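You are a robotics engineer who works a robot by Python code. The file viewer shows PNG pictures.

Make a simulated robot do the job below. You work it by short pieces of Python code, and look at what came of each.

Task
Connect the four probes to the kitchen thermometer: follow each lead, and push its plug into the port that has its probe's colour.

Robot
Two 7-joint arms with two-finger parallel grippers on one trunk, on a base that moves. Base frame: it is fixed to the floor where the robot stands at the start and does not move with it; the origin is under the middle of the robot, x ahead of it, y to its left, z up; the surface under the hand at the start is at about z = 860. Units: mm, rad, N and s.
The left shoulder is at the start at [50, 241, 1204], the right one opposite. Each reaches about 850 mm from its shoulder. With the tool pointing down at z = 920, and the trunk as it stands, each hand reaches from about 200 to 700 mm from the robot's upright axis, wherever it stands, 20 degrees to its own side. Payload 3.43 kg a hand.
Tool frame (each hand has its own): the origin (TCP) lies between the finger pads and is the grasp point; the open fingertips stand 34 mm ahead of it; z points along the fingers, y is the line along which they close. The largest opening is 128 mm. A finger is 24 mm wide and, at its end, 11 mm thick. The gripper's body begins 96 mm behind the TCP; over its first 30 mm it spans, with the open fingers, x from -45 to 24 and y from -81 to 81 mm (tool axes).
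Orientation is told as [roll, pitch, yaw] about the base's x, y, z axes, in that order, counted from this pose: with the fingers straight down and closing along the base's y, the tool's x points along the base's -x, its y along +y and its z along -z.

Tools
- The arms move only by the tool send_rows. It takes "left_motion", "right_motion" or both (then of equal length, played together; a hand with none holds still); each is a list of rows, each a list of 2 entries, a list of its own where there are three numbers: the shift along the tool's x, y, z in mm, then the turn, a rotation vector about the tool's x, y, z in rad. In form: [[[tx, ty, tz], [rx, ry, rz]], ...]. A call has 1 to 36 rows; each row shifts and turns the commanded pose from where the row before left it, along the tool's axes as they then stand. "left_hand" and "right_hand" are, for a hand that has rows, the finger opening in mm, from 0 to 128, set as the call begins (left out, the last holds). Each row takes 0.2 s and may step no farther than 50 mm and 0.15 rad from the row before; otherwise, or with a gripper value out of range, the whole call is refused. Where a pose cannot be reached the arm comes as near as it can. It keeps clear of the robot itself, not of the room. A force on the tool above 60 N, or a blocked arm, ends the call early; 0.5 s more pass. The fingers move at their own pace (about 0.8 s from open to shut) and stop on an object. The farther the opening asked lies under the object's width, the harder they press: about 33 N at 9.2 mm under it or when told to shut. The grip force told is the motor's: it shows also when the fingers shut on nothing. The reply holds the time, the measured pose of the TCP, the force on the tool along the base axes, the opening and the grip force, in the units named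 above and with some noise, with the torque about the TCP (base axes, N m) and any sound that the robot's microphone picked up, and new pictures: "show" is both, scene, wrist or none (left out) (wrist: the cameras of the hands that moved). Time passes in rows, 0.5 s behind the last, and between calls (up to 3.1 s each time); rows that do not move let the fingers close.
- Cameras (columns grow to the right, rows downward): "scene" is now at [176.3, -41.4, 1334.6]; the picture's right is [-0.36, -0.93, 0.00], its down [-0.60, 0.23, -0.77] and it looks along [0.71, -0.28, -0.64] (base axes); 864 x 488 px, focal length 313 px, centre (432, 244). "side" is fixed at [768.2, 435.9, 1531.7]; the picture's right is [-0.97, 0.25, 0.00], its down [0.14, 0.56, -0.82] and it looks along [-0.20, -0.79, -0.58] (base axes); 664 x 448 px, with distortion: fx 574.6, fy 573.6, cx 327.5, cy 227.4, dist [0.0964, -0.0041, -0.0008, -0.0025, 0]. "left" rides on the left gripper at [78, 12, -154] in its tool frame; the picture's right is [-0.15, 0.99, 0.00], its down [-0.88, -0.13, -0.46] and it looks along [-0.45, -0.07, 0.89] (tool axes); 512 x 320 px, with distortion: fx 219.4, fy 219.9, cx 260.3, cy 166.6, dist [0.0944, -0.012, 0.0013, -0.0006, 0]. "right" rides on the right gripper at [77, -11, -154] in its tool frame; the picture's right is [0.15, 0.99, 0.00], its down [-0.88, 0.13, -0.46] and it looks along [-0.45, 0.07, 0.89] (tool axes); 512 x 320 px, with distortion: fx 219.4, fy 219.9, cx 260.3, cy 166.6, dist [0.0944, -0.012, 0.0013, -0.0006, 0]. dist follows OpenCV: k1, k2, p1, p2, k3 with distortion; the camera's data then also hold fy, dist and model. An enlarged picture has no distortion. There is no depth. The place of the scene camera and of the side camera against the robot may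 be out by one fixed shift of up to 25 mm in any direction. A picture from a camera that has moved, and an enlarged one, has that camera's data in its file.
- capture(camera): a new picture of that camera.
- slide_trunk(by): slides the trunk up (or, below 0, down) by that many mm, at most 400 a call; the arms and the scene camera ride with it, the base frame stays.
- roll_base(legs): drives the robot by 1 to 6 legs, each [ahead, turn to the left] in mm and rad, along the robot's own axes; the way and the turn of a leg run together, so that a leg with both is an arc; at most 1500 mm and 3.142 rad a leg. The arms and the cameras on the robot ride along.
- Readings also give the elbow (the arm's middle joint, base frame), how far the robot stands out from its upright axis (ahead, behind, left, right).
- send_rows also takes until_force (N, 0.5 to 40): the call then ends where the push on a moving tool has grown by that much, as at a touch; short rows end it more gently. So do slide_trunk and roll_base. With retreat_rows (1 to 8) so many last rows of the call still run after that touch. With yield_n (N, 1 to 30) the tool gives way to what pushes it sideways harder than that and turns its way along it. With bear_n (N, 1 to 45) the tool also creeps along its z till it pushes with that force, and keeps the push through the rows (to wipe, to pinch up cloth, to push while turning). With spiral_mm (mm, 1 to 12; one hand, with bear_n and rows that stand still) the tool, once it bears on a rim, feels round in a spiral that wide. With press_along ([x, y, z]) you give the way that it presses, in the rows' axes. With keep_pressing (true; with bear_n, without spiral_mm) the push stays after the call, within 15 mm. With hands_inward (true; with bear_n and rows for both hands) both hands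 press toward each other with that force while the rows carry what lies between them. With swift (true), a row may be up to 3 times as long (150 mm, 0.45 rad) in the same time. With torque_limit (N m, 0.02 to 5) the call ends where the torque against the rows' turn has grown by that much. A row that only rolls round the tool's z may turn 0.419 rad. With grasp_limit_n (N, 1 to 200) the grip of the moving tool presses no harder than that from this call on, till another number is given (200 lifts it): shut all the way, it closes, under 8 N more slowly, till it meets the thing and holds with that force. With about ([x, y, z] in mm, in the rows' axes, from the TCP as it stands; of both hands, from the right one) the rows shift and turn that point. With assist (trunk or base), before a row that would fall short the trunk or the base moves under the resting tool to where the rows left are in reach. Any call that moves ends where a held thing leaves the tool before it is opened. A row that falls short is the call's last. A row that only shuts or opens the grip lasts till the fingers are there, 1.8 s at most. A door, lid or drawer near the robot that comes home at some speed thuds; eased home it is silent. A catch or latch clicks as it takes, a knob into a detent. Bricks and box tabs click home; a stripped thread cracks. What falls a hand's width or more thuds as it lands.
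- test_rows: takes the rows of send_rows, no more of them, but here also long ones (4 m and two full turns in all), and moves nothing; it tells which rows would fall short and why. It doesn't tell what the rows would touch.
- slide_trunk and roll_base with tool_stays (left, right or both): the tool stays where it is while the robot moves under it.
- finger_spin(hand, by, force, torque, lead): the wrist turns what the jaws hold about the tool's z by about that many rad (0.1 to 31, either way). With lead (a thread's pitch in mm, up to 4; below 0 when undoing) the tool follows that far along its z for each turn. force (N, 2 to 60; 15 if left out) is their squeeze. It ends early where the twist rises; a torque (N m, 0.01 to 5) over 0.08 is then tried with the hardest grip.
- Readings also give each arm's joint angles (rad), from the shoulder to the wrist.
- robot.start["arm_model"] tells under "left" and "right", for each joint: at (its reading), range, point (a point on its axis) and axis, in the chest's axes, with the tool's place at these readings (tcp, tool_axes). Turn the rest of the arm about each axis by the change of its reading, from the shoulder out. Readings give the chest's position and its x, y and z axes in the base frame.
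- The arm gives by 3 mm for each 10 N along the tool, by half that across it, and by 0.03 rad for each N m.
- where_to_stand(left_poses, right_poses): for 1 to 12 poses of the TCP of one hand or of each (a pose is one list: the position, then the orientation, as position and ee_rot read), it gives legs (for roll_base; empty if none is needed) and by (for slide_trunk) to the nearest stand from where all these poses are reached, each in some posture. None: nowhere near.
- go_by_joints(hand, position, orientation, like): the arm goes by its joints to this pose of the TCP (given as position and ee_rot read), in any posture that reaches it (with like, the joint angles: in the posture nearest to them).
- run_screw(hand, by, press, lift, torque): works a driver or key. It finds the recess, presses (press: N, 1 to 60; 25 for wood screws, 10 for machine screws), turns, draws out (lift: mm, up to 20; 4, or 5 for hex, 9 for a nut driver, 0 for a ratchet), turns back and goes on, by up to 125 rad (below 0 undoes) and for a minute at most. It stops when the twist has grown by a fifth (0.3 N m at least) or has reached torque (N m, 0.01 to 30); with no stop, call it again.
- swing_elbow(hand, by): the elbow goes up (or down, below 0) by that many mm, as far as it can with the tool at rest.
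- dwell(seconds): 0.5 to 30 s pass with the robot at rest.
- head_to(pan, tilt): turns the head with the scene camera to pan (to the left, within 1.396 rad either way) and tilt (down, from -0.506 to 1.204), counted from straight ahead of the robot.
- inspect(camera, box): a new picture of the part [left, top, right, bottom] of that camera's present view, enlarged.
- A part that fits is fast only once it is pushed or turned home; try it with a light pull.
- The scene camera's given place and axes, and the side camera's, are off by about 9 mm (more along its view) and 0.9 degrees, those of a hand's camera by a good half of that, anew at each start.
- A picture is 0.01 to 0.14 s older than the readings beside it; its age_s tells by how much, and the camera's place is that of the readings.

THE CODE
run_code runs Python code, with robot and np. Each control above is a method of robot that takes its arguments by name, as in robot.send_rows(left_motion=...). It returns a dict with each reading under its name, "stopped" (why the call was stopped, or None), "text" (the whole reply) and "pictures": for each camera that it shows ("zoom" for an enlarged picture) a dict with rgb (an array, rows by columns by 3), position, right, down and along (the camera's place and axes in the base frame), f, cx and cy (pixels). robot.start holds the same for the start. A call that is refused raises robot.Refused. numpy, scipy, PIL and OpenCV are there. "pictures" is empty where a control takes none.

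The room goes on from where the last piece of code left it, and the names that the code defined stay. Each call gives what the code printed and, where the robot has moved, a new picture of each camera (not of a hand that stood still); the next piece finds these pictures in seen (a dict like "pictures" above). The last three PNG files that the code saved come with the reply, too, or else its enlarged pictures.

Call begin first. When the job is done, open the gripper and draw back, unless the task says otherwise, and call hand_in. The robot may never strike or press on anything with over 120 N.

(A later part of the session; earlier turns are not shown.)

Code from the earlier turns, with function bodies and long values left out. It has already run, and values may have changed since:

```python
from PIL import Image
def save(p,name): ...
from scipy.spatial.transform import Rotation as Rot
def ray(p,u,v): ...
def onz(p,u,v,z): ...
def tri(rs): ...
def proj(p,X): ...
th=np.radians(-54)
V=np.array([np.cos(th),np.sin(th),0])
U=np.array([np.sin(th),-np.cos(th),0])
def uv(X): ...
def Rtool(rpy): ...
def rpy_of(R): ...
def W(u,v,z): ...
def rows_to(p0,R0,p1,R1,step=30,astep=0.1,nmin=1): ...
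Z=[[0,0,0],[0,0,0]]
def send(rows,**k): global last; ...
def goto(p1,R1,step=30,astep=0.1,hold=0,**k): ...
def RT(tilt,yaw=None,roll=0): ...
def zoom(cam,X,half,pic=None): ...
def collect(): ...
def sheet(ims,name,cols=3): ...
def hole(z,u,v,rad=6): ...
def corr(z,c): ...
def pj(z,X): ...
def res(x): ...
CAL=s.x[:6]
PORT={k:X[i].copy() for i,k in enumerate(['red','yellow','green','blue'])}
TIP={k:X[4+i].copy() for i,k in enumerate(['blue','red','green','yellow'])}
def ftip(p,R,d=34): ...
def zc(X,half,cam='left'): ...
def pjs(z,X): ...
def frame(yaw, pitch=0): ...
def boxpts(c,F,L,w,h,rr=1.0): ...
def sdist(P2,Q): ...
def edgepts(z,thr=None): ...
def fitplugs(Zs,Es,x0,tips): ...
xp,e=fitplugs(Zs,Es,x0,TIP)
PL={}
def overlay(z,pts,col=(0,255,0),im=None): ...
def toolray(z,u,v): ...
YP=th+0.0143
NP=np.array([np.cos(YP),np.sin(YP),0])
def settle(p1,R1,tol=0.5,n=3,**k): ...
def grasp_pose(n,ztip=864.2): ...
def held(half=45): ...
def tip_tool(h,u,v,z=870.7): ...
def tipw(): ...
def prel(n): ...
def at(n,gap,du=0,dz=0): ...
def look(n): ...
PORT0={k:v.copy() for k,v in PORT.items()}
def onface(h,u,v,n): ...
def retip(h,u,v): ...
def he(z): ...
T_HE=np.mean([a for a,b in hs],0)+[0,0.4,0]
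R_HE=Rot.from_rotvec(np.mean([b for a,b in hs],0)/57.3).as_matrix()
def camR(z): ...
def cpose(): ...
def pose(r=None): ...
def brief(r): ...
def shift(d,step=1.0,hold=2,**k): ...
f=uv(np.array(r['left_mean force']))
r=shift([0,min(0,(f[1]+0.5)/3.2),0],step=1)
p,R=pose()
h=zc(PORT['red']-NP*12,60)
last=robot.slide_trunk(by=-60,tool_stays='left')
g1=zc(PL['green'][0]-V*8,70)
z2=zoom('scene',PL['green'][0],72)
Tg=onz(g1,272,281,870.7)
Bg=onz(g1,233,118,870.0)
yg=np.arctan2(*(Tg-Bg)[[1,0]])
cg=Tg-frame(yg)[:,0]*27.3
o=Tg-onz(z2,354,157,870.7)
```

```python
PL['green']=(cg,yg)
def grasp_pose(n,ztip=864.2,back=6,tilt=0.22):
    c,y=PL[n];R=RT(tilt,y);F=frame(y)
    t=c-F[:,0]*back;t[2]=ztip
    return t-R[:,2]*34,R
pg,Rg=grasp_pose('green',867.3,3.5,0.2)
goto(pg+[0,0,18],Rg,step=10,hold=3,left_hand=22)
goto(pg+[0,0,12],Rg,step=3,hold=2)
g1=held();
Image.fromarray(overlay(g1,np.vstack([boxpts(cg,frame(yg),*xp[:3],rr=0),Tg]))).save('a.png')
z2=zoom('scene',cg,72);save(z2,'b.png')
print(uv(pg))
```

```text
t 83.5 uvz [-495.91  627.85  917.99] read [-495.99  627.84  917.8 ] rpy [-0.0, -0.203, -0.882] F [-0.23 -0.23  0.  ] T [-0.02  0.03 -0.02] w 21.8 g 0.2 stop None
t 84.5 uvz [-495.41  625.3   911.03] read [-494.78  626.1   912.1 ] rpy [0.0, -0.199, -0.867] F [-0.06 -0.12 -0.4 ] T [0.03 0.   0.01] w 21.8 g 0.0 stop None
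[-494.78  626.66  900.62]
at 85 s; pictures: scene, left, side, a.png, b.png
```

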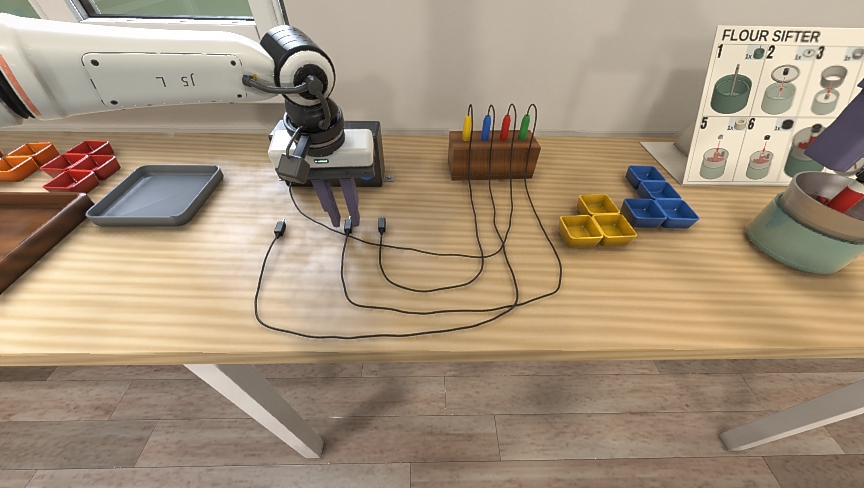

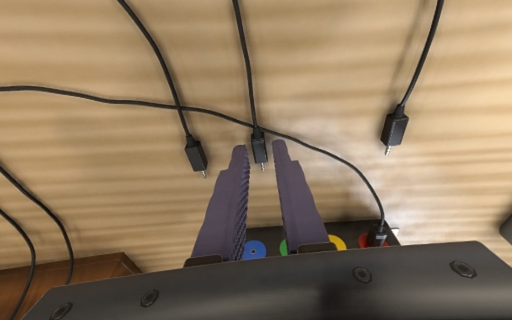

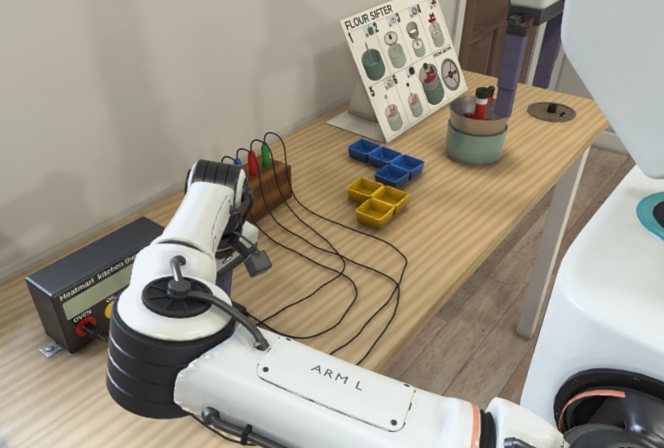

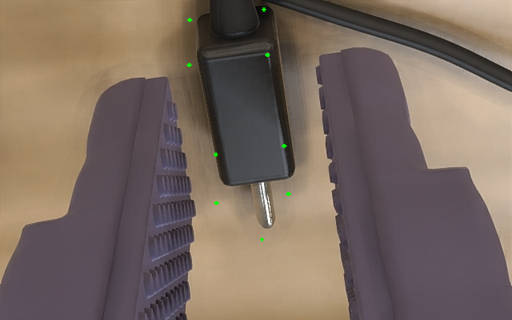

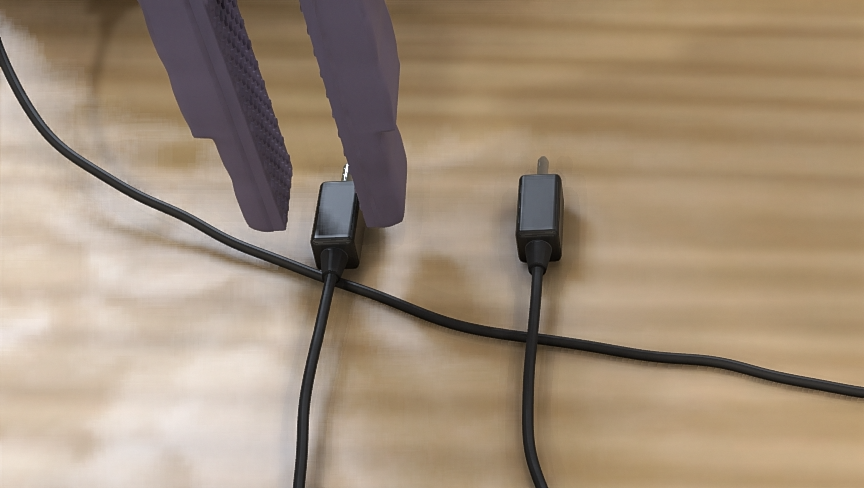

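```python
shift([0,0,-10],step=2,until_force=4)
g1=held();save(g1,'a.png')
z2=zoom('scene',cg,72);save(z2,'b.png')
```

```text
t 86.1 uvz [-492.38  625.8   901.29] read [-494.87  625.3   900.8 ] rpy [-0.001, -0.198, -0.868] F [ 0.12  0.13 -0.32] T [ 0.    0.   -0.05] w 21.8 g 0.1 stop None
at 86 s; pictures: scene, left, side, a.png, b.png
```

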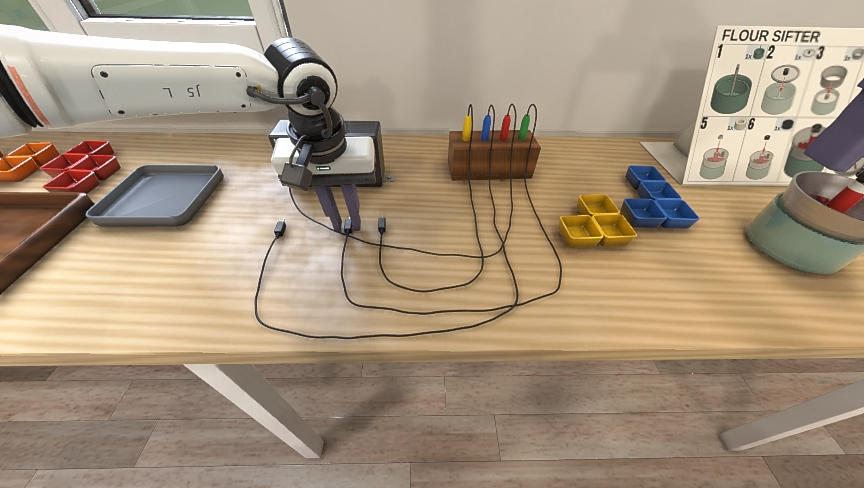

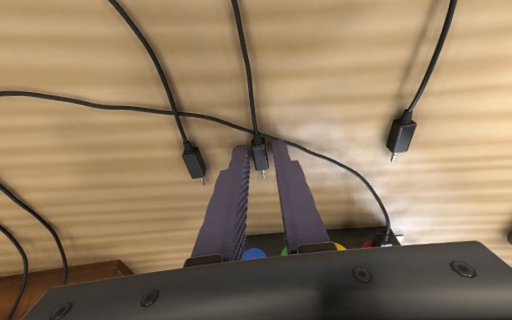

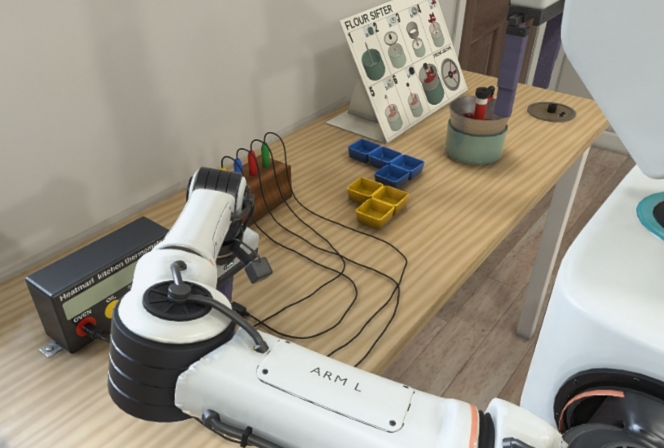

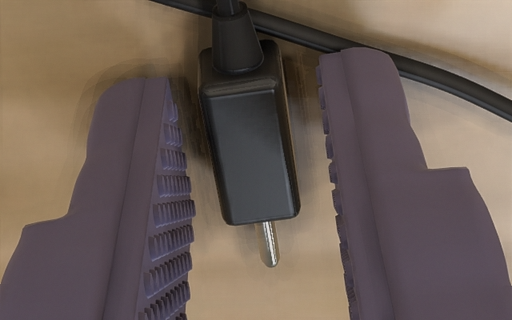

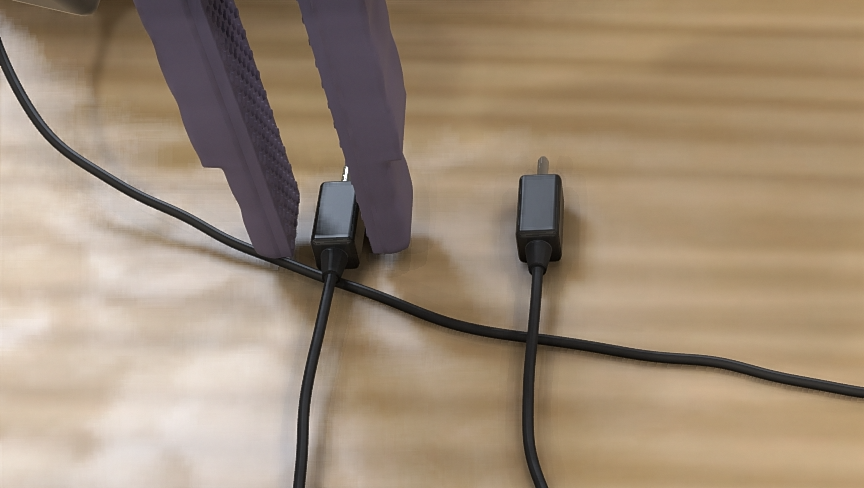

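```python
def pose(r=None):
    p,R=cpose()
    p2,R2=np.array(last['left_position'],float),Rtool(last['left_ee_rot'])
    return (p+p2)/2,R@Rot.from_rotvec(Rot.from_matrix(R.T@R2).as_rotvec()/2).as_matrix()
def zoom(cam,X,half,pic=None):
    pic=pic or robot.capture(camera=cam)['pictures'][cam]
    c=proj(pic,X);h,w=pic['rgb'].shape[:2]
    hx=half;hy=half*h/w
    cx=min(max(c[0],hx),w-hx);cy=min(max(c[1],hy),h-hy)
    rr=robot.inspect(camera=cam,box=[int(round(cx-hx)),int(round(cy-hy)),int(round(cx+hx)),int(round(cy+hy))])
    z=rr['pictures']['zoom']; z['tp'],z['tR']=pose()
    if cam=='left':
        z['position']=z['tp']+z['tR']@T_HE
        C=z['tR']@R_HE; z['right'],z['down'],z['along']=C.T
    return z
def fixed(box=(218,137,304,191)):
    z=robot.inspect(camera='left',box=list(box))['pictures']['zoom'];z['tp'],z['tR']=pose()
    z['position']=z['tp']+z['tR']@T_HE
    C=z['tR']@R_HE; z['right'],z['down'],z['along']=C.T
    return corr(z,CAL)
shift([0,0,-0.8],hold=1)
send([Z]*5,left_hand=0)
h0=fixed();save(h0,'a.png')
shift([0,0,28],step=6)
h1=fixed();save(h1,'b.png')
z2=zoom('scene',ftip(*pose()),72);save(z2,'c.png')
```

```text
t 86.6 uvz [-496.05  624.37  900.  ] read [-495.99  626.48  900.4 ] rpy [0.002, -0.197, -0.865] F [-0.21 -0.96 -1.  ] T [-0.01 -0.   -0.03] w 21.8 g 0.1 stop None
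t 88.2 uvz [-496.06  624.38  899.9 ] read [-496.01  626.62  900.3 ] rpy [0.002, -0.197, -0.865] F [-0.02 -0.02  0.1 ] T [-0.   -0.02  0.  ] w 11.9 g 33.1 stop None
t 89.7 uvz [-494.41  624.94  928.04] read [-494.23  625.33  927.6 ] rpy [0.001, -0.199, -0.866] F [-0.05  0.16  0.08] T [0.02 0.01 0.03] w 11.9 g 32.9 stop None
at 90 s; pictures: scene, left, side, a.png, b.png, c.png
```

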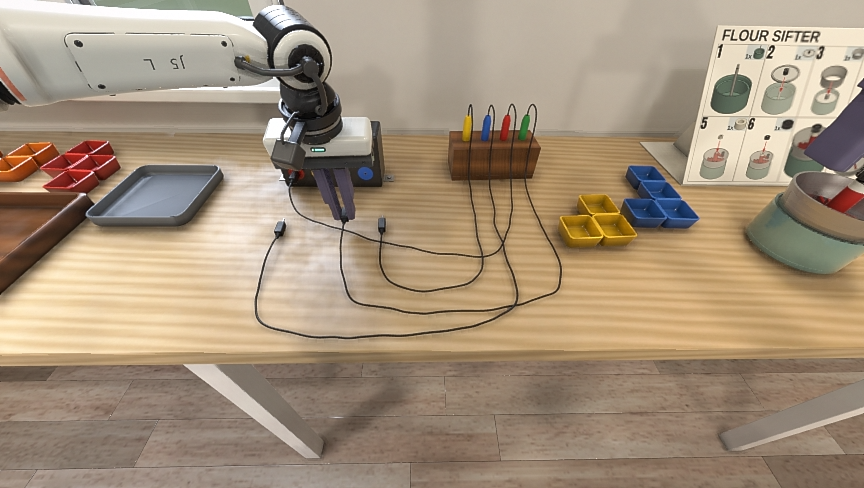

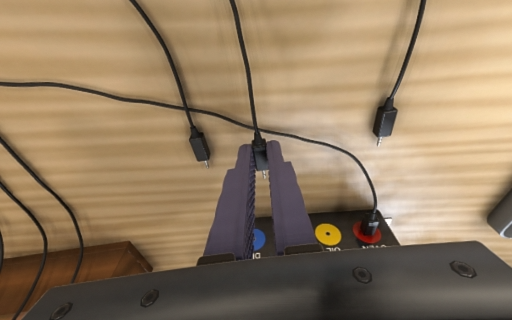

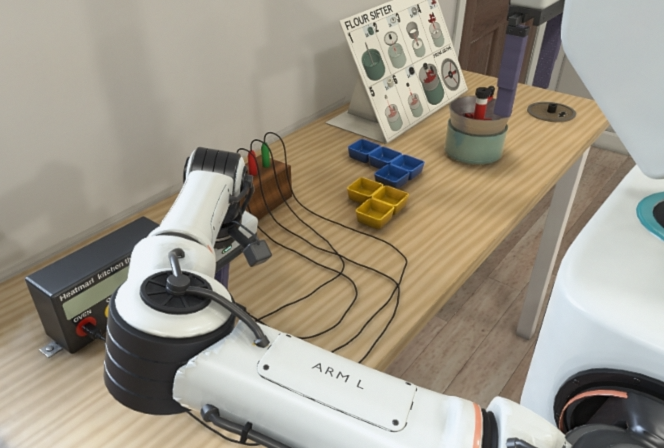

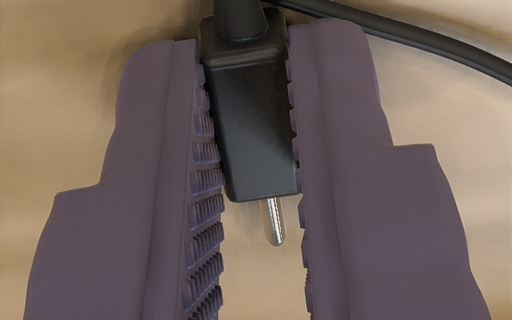

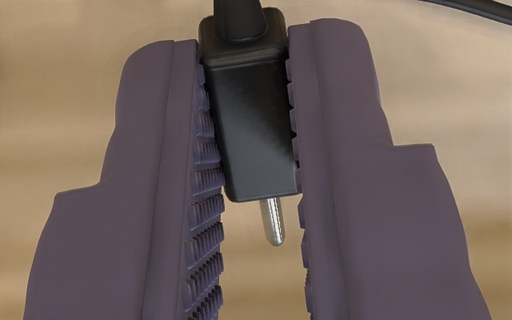

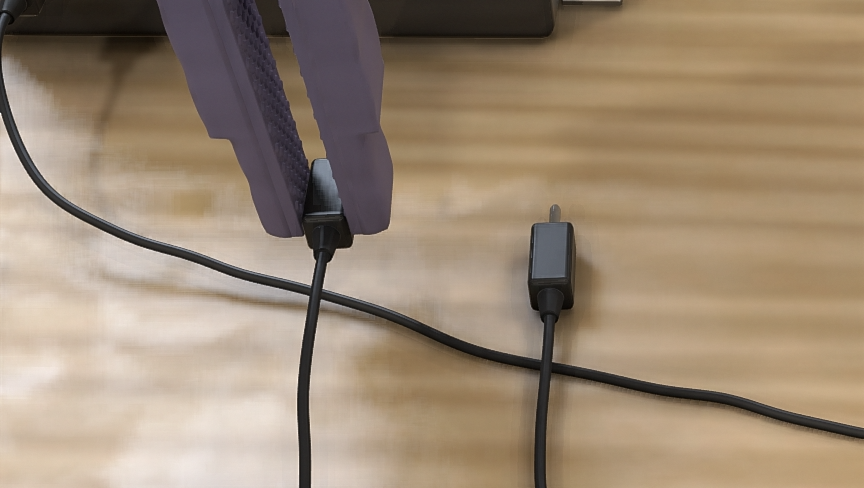

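```python
tt,ax=tip_tool(h0,278,246);print(tt,ax)
RI=RT(np.arcsin(ax[2]),YP)
n='green'
goto(at(n,60,0,6),RI,step=10)
goto(at(n,6),RI,step=8,hold=3)
print(prel(n))
def look(n):
    h=fixed((219,150,305,204))
    im=overlay(h,[tipw()]);im=overlay(h,[PORT[n]],(255,0,255),im)
    Image.fromarray(im).resize((1024,640),Image.BICUBIC).save('a.png')
    z2=zoom('scene',PORT[n]-NP*15,72);save(z2,'b.png')
    return h,z2
h,z2=look(n)
```

```text
[-30.41   1.51  36.06] [-0.98 -0.    0.2 ]
t 91.2 uvz [-523.58  660.08  933.76] read [-523.51  661.93  935.5 ] rpy [-0.002, -0.199, -0.928] F [ 0.43 -0.43 -0.4 ] T [ 0.02 -0.04  0.02] w 11.9 g 33.0 stop None
t 93.3 uvz [-522.83  714.72  928.36] read [-522.4   715.51  928.7 ] rpy [-0.001, -0.198, -0.929] F [-0.16  0.15 -0.04] T [-0.02  0.01  0.01] w 11.9 g 32.7 stop None
[ 1.15 -5.97  0.43]
at 93 s; pictures: scene, left, side, a.png, b.png
```

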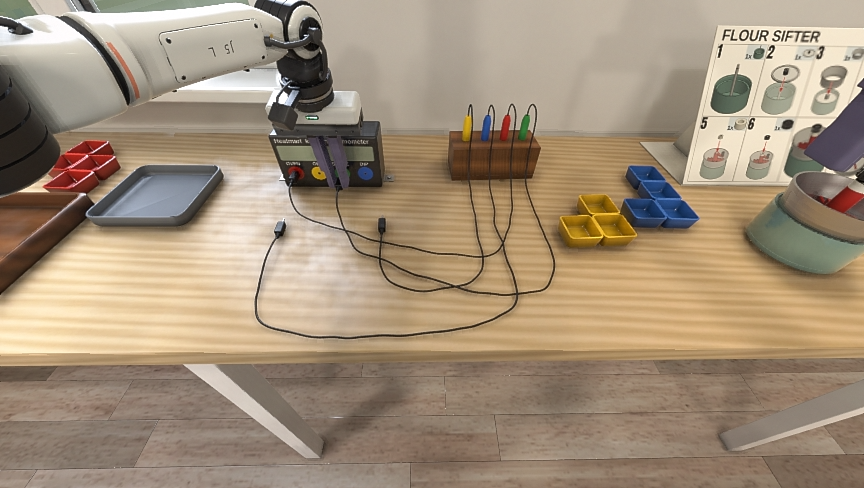

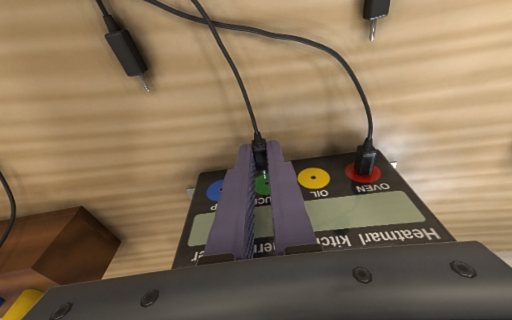

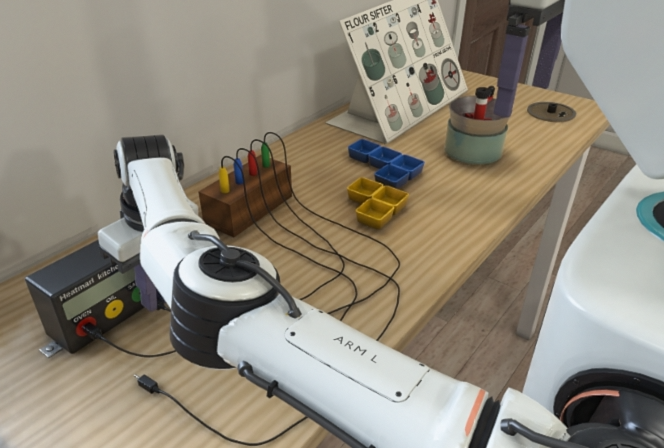

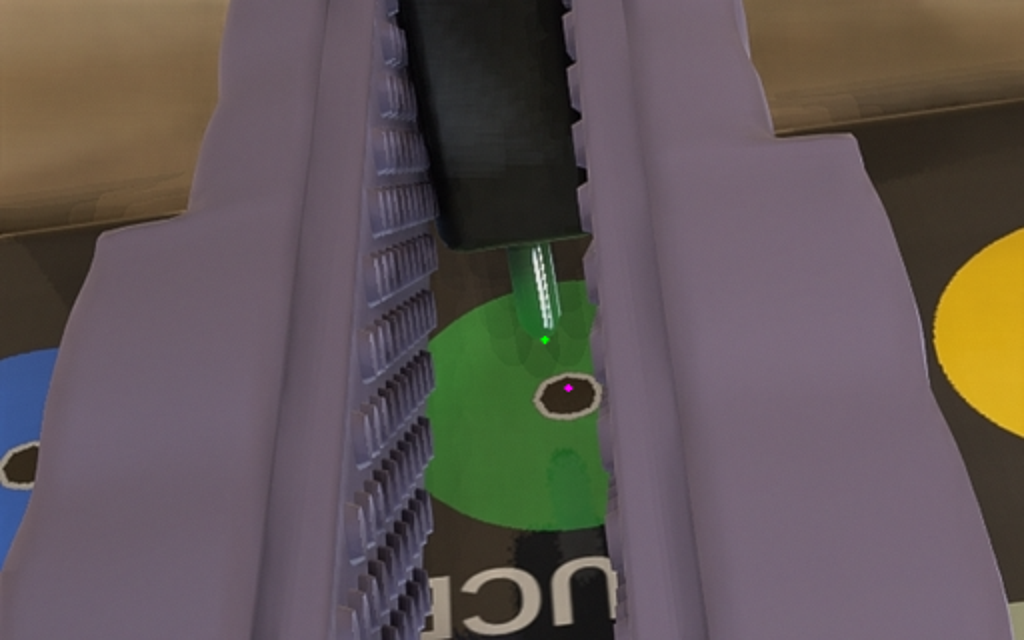

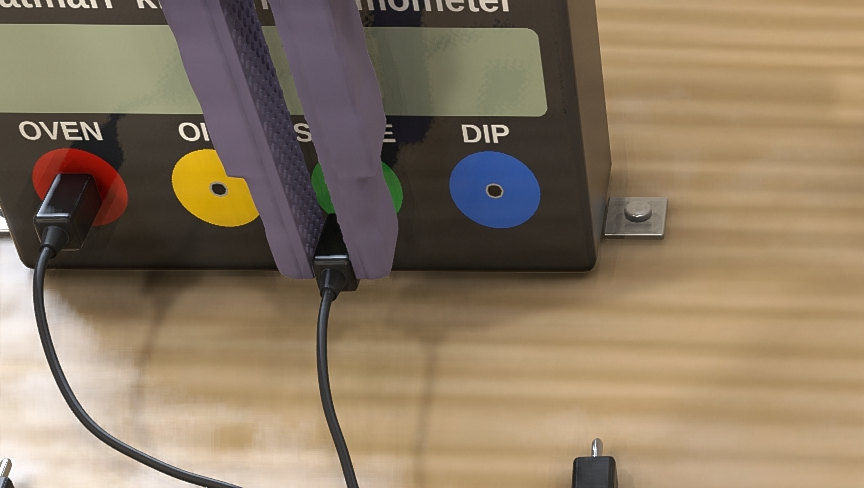

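```python
Hh=onface(h,284,198,n);print(uv(Hh-PORT0[n]));PORT[n]=Hh
d=prel(n);print(d)
shift([-d[0],3,-0.3])
r=shift([0,9,0],step=0.7,until_force=4)
print(prel(n))
h,z2=look(n)
```

```text
[0.   0.   1.06]
[ 1.14 -5.97 -0.63]
t 94.6 uvz [-522.96  719.36  926.61] read [-524.9   717.69  927.1 ] rpy [-0.003, -0.199, -0.93] F [ 0.05 -0.02 -0.13] T [ 0.01 -0.01  0.04] w 11.9 g 32.9 stop None
t 97.6 uvz [-524.09  724.24  929.84] read [-523.84  724.59  929.5 ] rpy [-0.002, -0.203, -0.927] F [0.5  0.01 2.3 ] T [0.1  0.   0.02] w 11.9 g 32.8 stop stopped in row 13 (left hand): the force on the tool changed by as much as was asked; the commanded pose now lies on the row's line, as far along as the tool got
[-0.13  3.47  0.66]
at 98 s; pictures: scene, left, side, a.png, b.png
```

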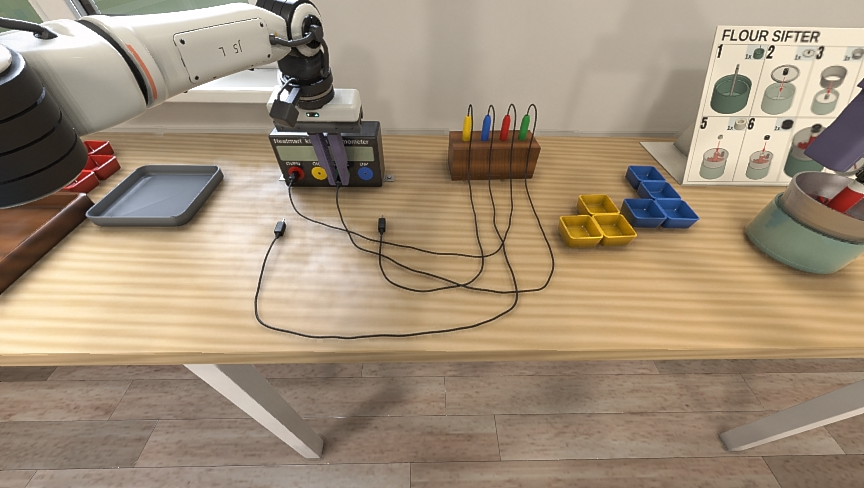

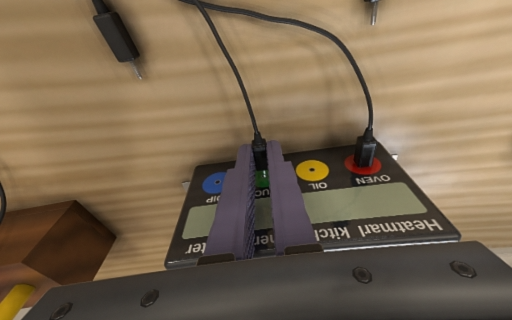

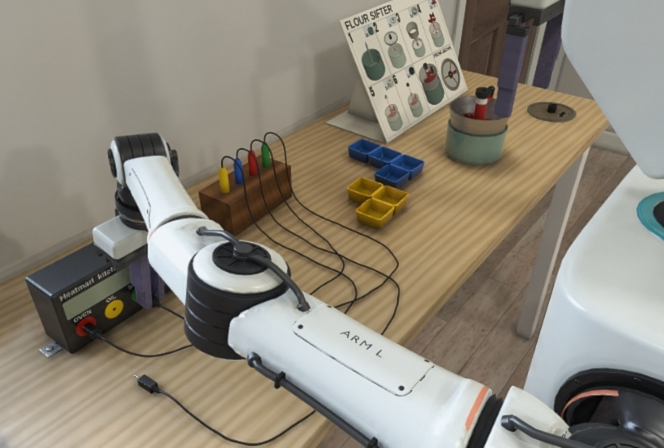

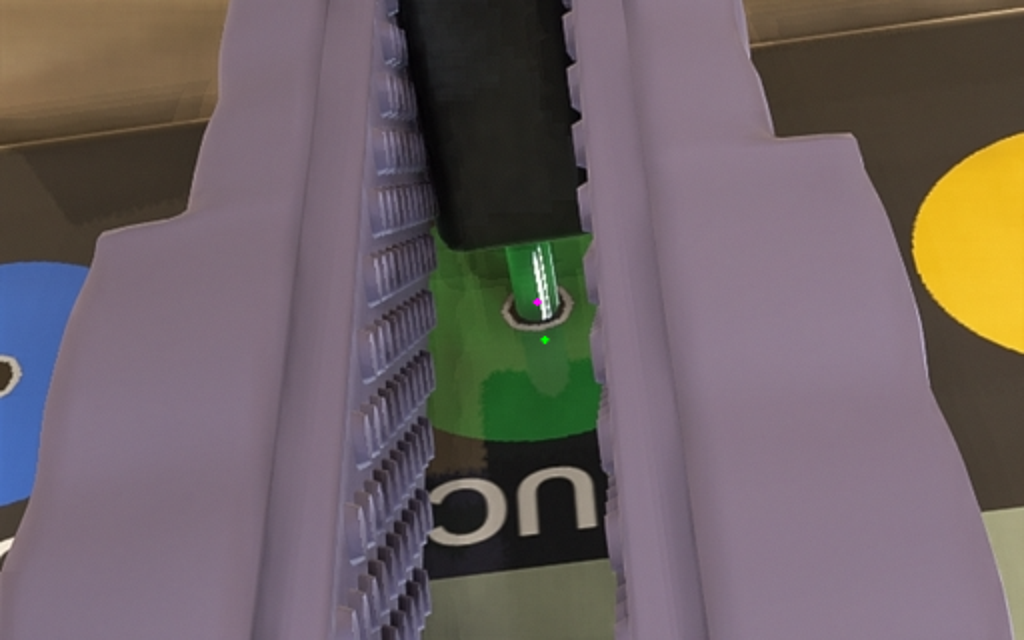

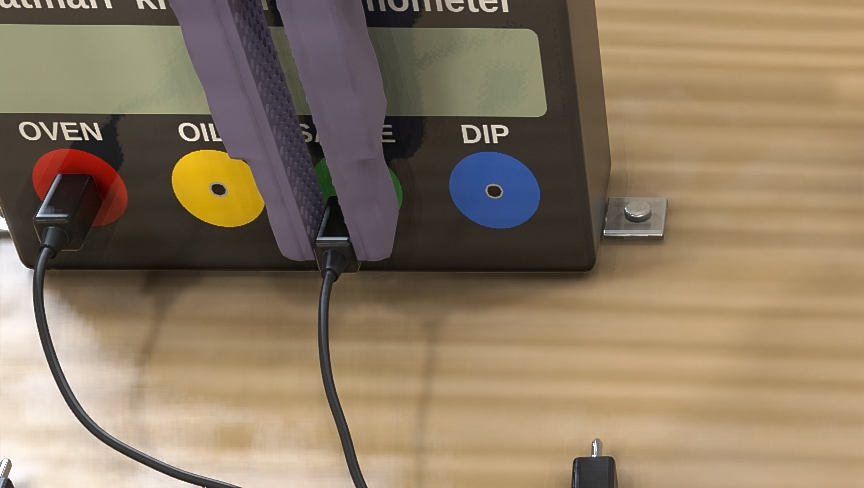

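```python
def push(n,maxit=8,fmax=18):
    snapped=False
    for i in range(maxit):
        f=uv(np.array(last.get('left_mean force',last['left_contact_force'])))
        du=np.clip(f[0]*0.2,-.6,.6);dz=np.clip(f[2]*0.3,-.8,.8)
        r=shift([du,3 if i<3 else 2.2,dz],step=0.6,until_force=14)
        print('  ',prel(n))
        snapped|='snap' in r['text']
        f=uv(np.array(r.get('left_mean force',r['left_contact_force'])))
        if r['stopped'] or f[1]<-(fmax if not snapped else 15): break
    return snapped
print(push(n),last['left_joint angles'])
h,z2=look(n)
```

```text
t 99.4 uvz [-525.12  725.53  929.93] read [-523.83  726.31  929.9 ] rpy [-0.0, -0.197, -0.928] F [-0.58 -3.    2.68] T [0.05 0.01 0.04] w 11.9 g 33.2 stop None
   [-0.57  4.8   0.67]
t 101.2 uvz [-523.64  727.8   929.39] read [-524.64  728.26  930.  ] rpy [-0.001, -0.193, -0.929] F [-1.   -3.24  1.01] T [-0.06  0.07  0.03] w 11.9 g 33.0 stop None
   [-0.25  6.83  0.36]
t 103.0 uvz [-524.75  730.42  928.95] read [-525.54  730.77  929.7 ] rpy [0.0, -0.192, -0.931] F [-1.07 -5.6   1.49] T [-0.11 -0.    0.04] w 11.9 g 33.0 stop None
   [-1.2   9.36 -0.07]
t 104.4 uvz [-523.31  732.18  930.22] read [-524.38  731.16  929.6 ] rpy [0.0, -0.185, -0.931] F [ 1.13 -8.21  0.96] T [-0.26 -0.02 -0.02] w 11.9 g 33.3 stop None
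   [ 0.23 10.18  0.22]
t 105.8 uvz [-524.49  732.96  930.12] read [-524.01  732.87  929.9 ] rpy [0.001, -0.181, -0.929] F [ -0.54 -10.95  -0.09] T [-0.39  0.02  0.08] w 11.9 g 32.8 stop None
   [-0.29 11.29  0.16]
t 107.2 uvz [-524.54  732.96  930.12] read [-523.93  732.81  929.9 ] rpy [0.001, -0.181, -0.929] F [ -1.01 -10.96   0.44] T [-0.31  0.05  0.03] w 11.9 g 33.4 stop None
   [-0.28 11.27  0.16]
t 108.6 uvz [-524.54  732.96  930.12] read [-523.93  732.81  929.9 ] rpy [0.001, -0.181, -0.929] F [ -1.02 -11.16   0.89] T [-0.35  0.02  0.01] w 11.9 g 33.1 stop None
   [-0.27 11.26  0.16]
t 109.2 uvz [-524.64  733.05  930.06] read [-524.09  732.93  929.9 ] rpy [-0.0, -0.182, -0.931] F [ -0.05 -12.82   1.7 ] T [-0.39 -0.03  0.03] w 11.9 g 33.0 stop None
   [-0.32 11.44  0.21]
False [1.614, -0.052, -1.751, 0.19, -1.429, 1.407, -2.889]
at 109 s; pictures: scene, left, side, a.png, b.png
```

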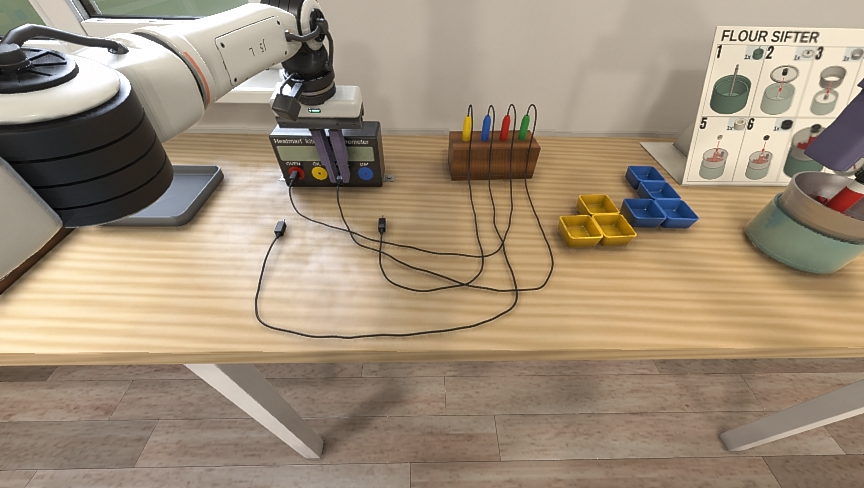

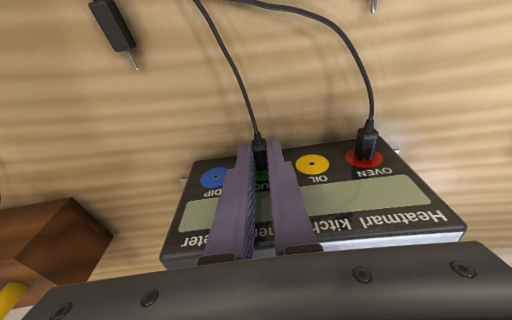

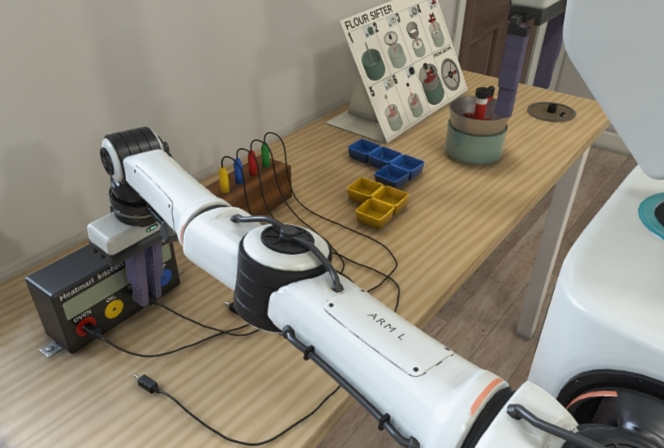

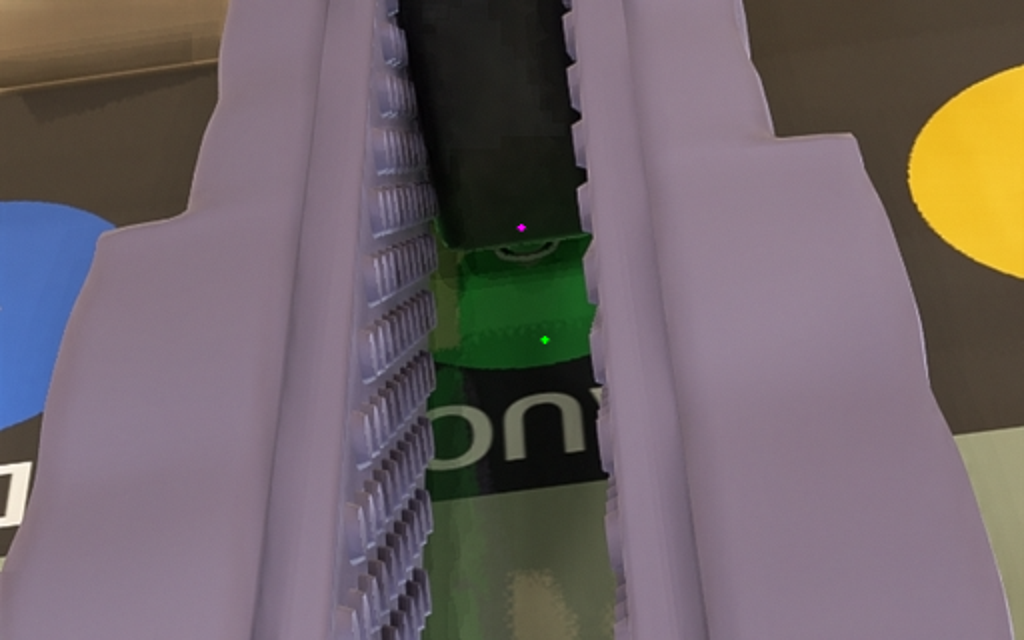

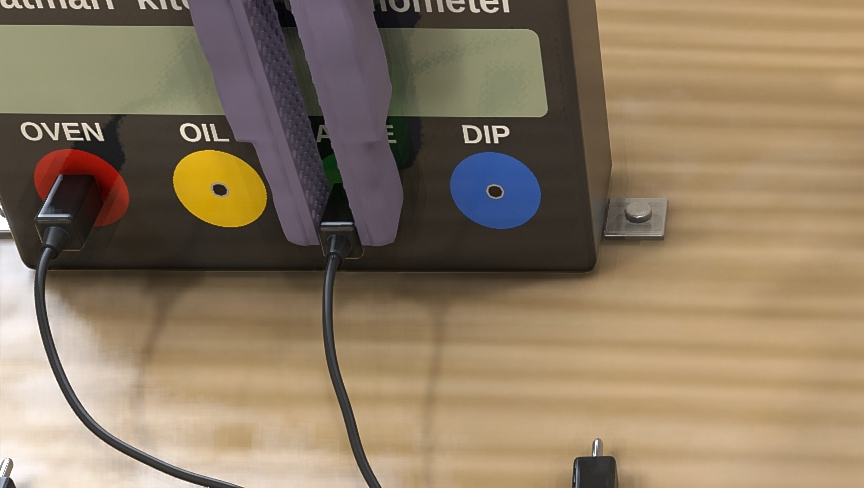

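```python
print(last['text'])
for i in range(5):
    r=shift([0,-2,0],step=1)
    f=uv(np.array(r.get('left_mean force',r['left_contact_force'])))
    if f[1]>-3.5: break
send([Z]*4,left_hand=26)
shift([0,-8,35],step=6,hold=1)
shift([0,-90,25],step=15,hold=2)
z2=zoom('scene',PORT[n]-NP*15,72);save(z2,'b.png')
q=robot.capture(camera='right')['pictures']['right'];Image.fromarray(q['rgb']).resize((1024,640),Image.BICUBIC).save('a.png')
print(last['stands out'],uv(onz(q,340,28,100)),uv(onz(q,410,35,100)),uv(onz(q,250,95,862)))
```

```text
time: 109.2
left_position: [854.8, -284.9, 929.9]
left_ee_rot: [0.002, -0.181, -0.93]
left_contact_force: [-7.5, 10.4, 1.7]
left_wrist_torque: [0.3, 0.25, 0.03]
left_gripper_width: 11.9
left_finger_force: 33.0
left_joint angles: [1.614, -0.052, -1.751, 0.19, -1.429, 1.407, -2.889]
left_elbow: [696.4, 15.9, 1157.9]
left hand out of reach, approached as far as the arm can: row 2 (row 2: the arm is stretched; short by 3.0 mm and 0.0 rad)
right_position: [248.3, -315.9, 1178.9]
right_ee_rot: [0.0, -0.001, -0.94]
right_contact_force: [-0.2, 0.6, 0.4]
right_wrist_torque: [0.01, 0.03, -0.01]
right_gripper_width: 128.0
right_finger_force: 0.1
right_joint angles: [-0.159, 2.25, 0.579, 1.714, -0.838, 1.77, -2.663]
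right_elbow: [-4.7, -172.9, 1342.2]
left joints allow a turn about the tool's z of: [0.175, -5.934]
trunk travel left (down, up): [-316.0, 85.0]
robot x, y, heading: [320.8, 188.1, -0.939]
stands out: [722.0, 280.0, 294.0, 549.0]
chest position: [319.9, 187.1, 1145.4]
chest axes: [[0.5899, -0.8075, 0.0014], [0.8075, 0.5899, 0.0], [-0.0008, 0.0011, 1.0]]
head pan, tilt: [0.0, 0.799]
t 110.1 uvz [-525.64  732.92  929.65] read [-524.12  732.71  929.6 ] rpy [-0.0, -0.186, -0.931] F [ 0.07 -7.81  1.56] T [-0.19 -0.   -0.04] w 11.9 g 33.1 stop None
t 111.0 uvz [-524.51  733.42  929.22] read [-524.1   732.57  929.4 ] rpy [-0.002, -0.194, -0.929] F [ 0.78 -4.06  0.89] T [-0.08 -0.01 -0.03] w 11.9 g 32.6 stop None
t 111.9 uvz [-523.6   731.12  930.12] read [-525.11  733.05  930.7 ] rpy [-0.006, -0.194, -0.932] F [ 2.42  0.86 -2.52] T [-0.03 -0.08 -0.11] w 11.9 g 33.0 stop None
t 113.3 uvz [-525.83  732.41  930.25] read [-525.67  732.96  929.9 ] rpy [-0.005, -0.195, -0.932] F [ 0.78  0.31 -0.7 ] T [-0.01 -0.    0.01] w 25.8 g 0.1 stop None
t 114.9 uvz [-525.6   722.2   964.89] read [-525.48  724.55  965.7 ] rpy [-0.006, -0.195, -0.933] F [-0.38  0.15 -0.1 ] T [-0.02 -0.02  0.01] w 25.8 g 0.0 stop None
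t 116.9 uvz [-523.22  633.24  990.35] read [-524.21  634.25  990.4 ] rpy [-0.006, -0.197, -0.932] F [-0.16 -0.42  0.35] T [-0.03  0.04 -0.02] w 25.8 g 0.1 stop None
[621.0, 280.0, 426.0, 549.0] [-358.91  184.32  100.  ] [-683.83  173.71  100.  ] [  4.36 404.57 862.  ]
at 117 s; pictures: scene, left, side, b.png, a.png
```

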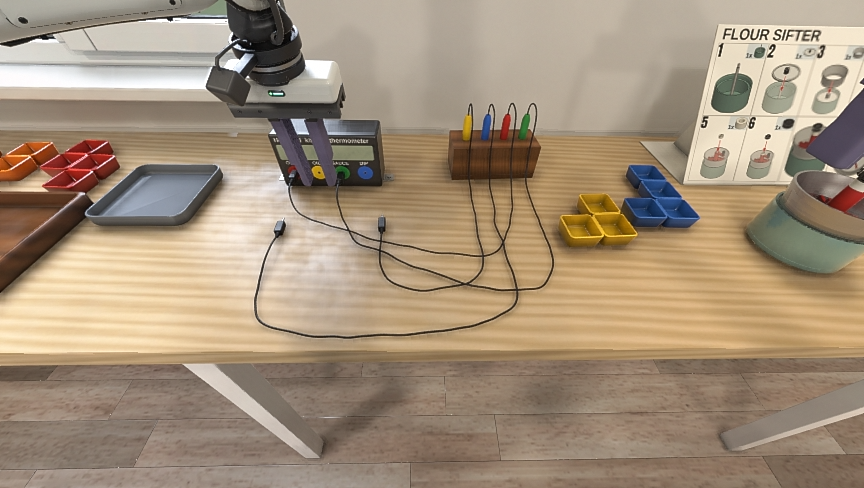

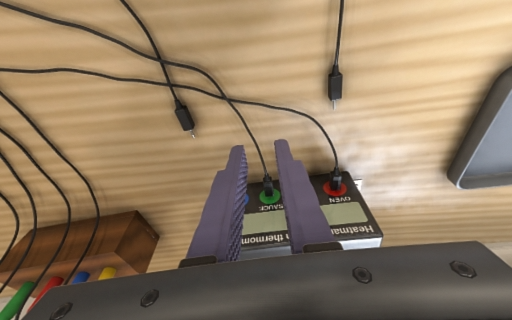

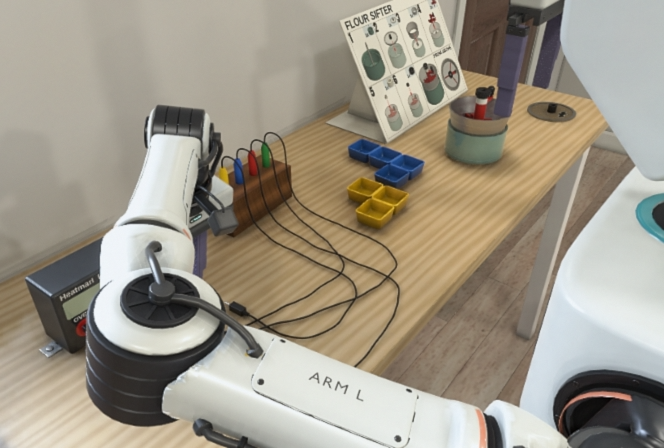

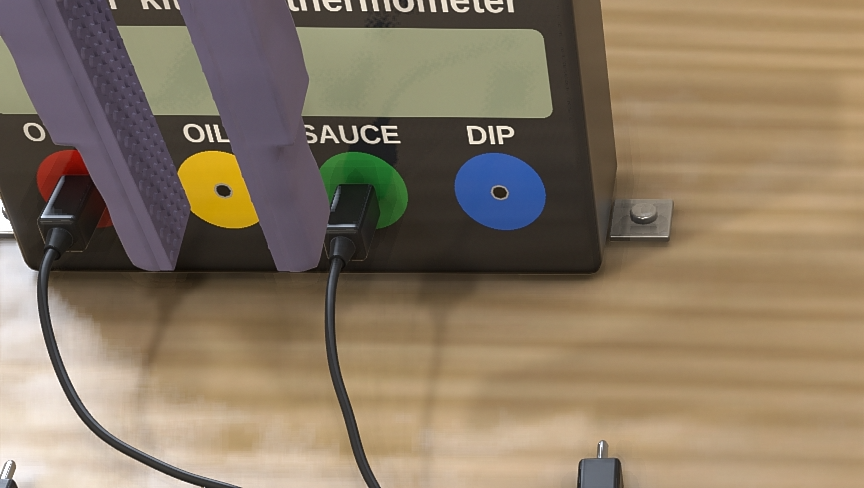

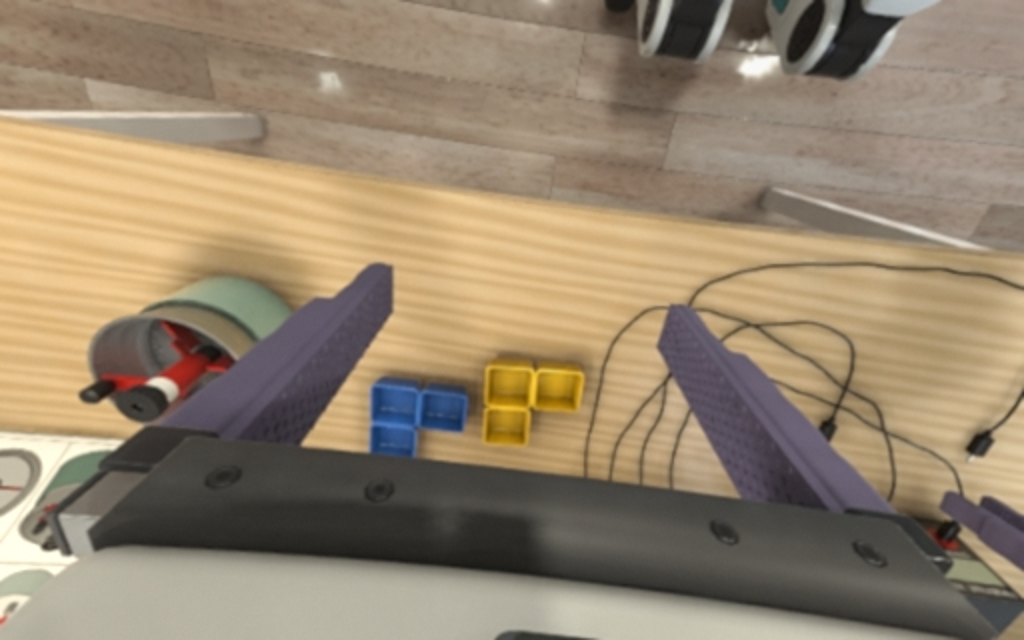

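```python
shift([0,-90,10],step=15,hold=1)
last=robot.roll_base(legs=[[90,0]]);brief(last);print(last['robot x, y, heading'])
views2=[]
for p1,R1 in [(W(-525,630,990),RT(0.3)),(W(-565,620,975),RT(0.5,th-0.2)),(W(-480,640,990),RT(0.2,th+0.3))]:
    goto(p1,R1,step=15,hold=3,left_hand=128)
    views2.append((zc(W(-545,757,899),85),zc(W(-530,640,870),120)))
sheet([v[0] for v in views2]+[v[1] for v in views2],'a.png')
```

```text
t 118.6 uvz [-520.15  542.02 1000.02] read [-519.79  543.53  999.4 ] rpy [-0.005, -0.198, -0.934] F [-0.75 -0.69  0.4 ] T [-0.02  0.03  0.02] w 25.8 g 0.0 stop None
t 120.0 uvz [-519.56  634.63 1000.25] read [-519.98  634.64  999.4 ] rpy [-0.005, -0.194, -0.934] F [-0.2 -0.1 -1.2] T [-0.02  0.02  0.02] w 25.8 g 0.1 stop None
[371.2, 109.2, -0.943]
t 121.1 uvz [-525.87  630.14  989.28] read [-523.97  631.36  989.6 ] rpy [0.003, -0.304, -0.942] F [-0.05 -0.1   0.21] T [-0.01  0.01 -0.02] w 128.0 g 0.0 stop None
t 122.4 uvz [-566.38  620.36  973.96] read [-565.    620.13  974.4 ] rpy [-0.008, -0.5, -1.142] F [ 0.04 -0.18  0.19] T [-0.03 -0.01 -0.01] w 128.0 g 0.0 stop None
t 124.3 uvz [-477.27  638.31  991.71] read [-480.28  639.42  992.3 ] rpy [0.005, -0.2, -0.642] F [-0.44  0.2  -0.24] T [0.   0.02 0.  ] w 128.0 g 0.1 stop None
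at 124 s; pictures: scene, right, left, side, a.png
```

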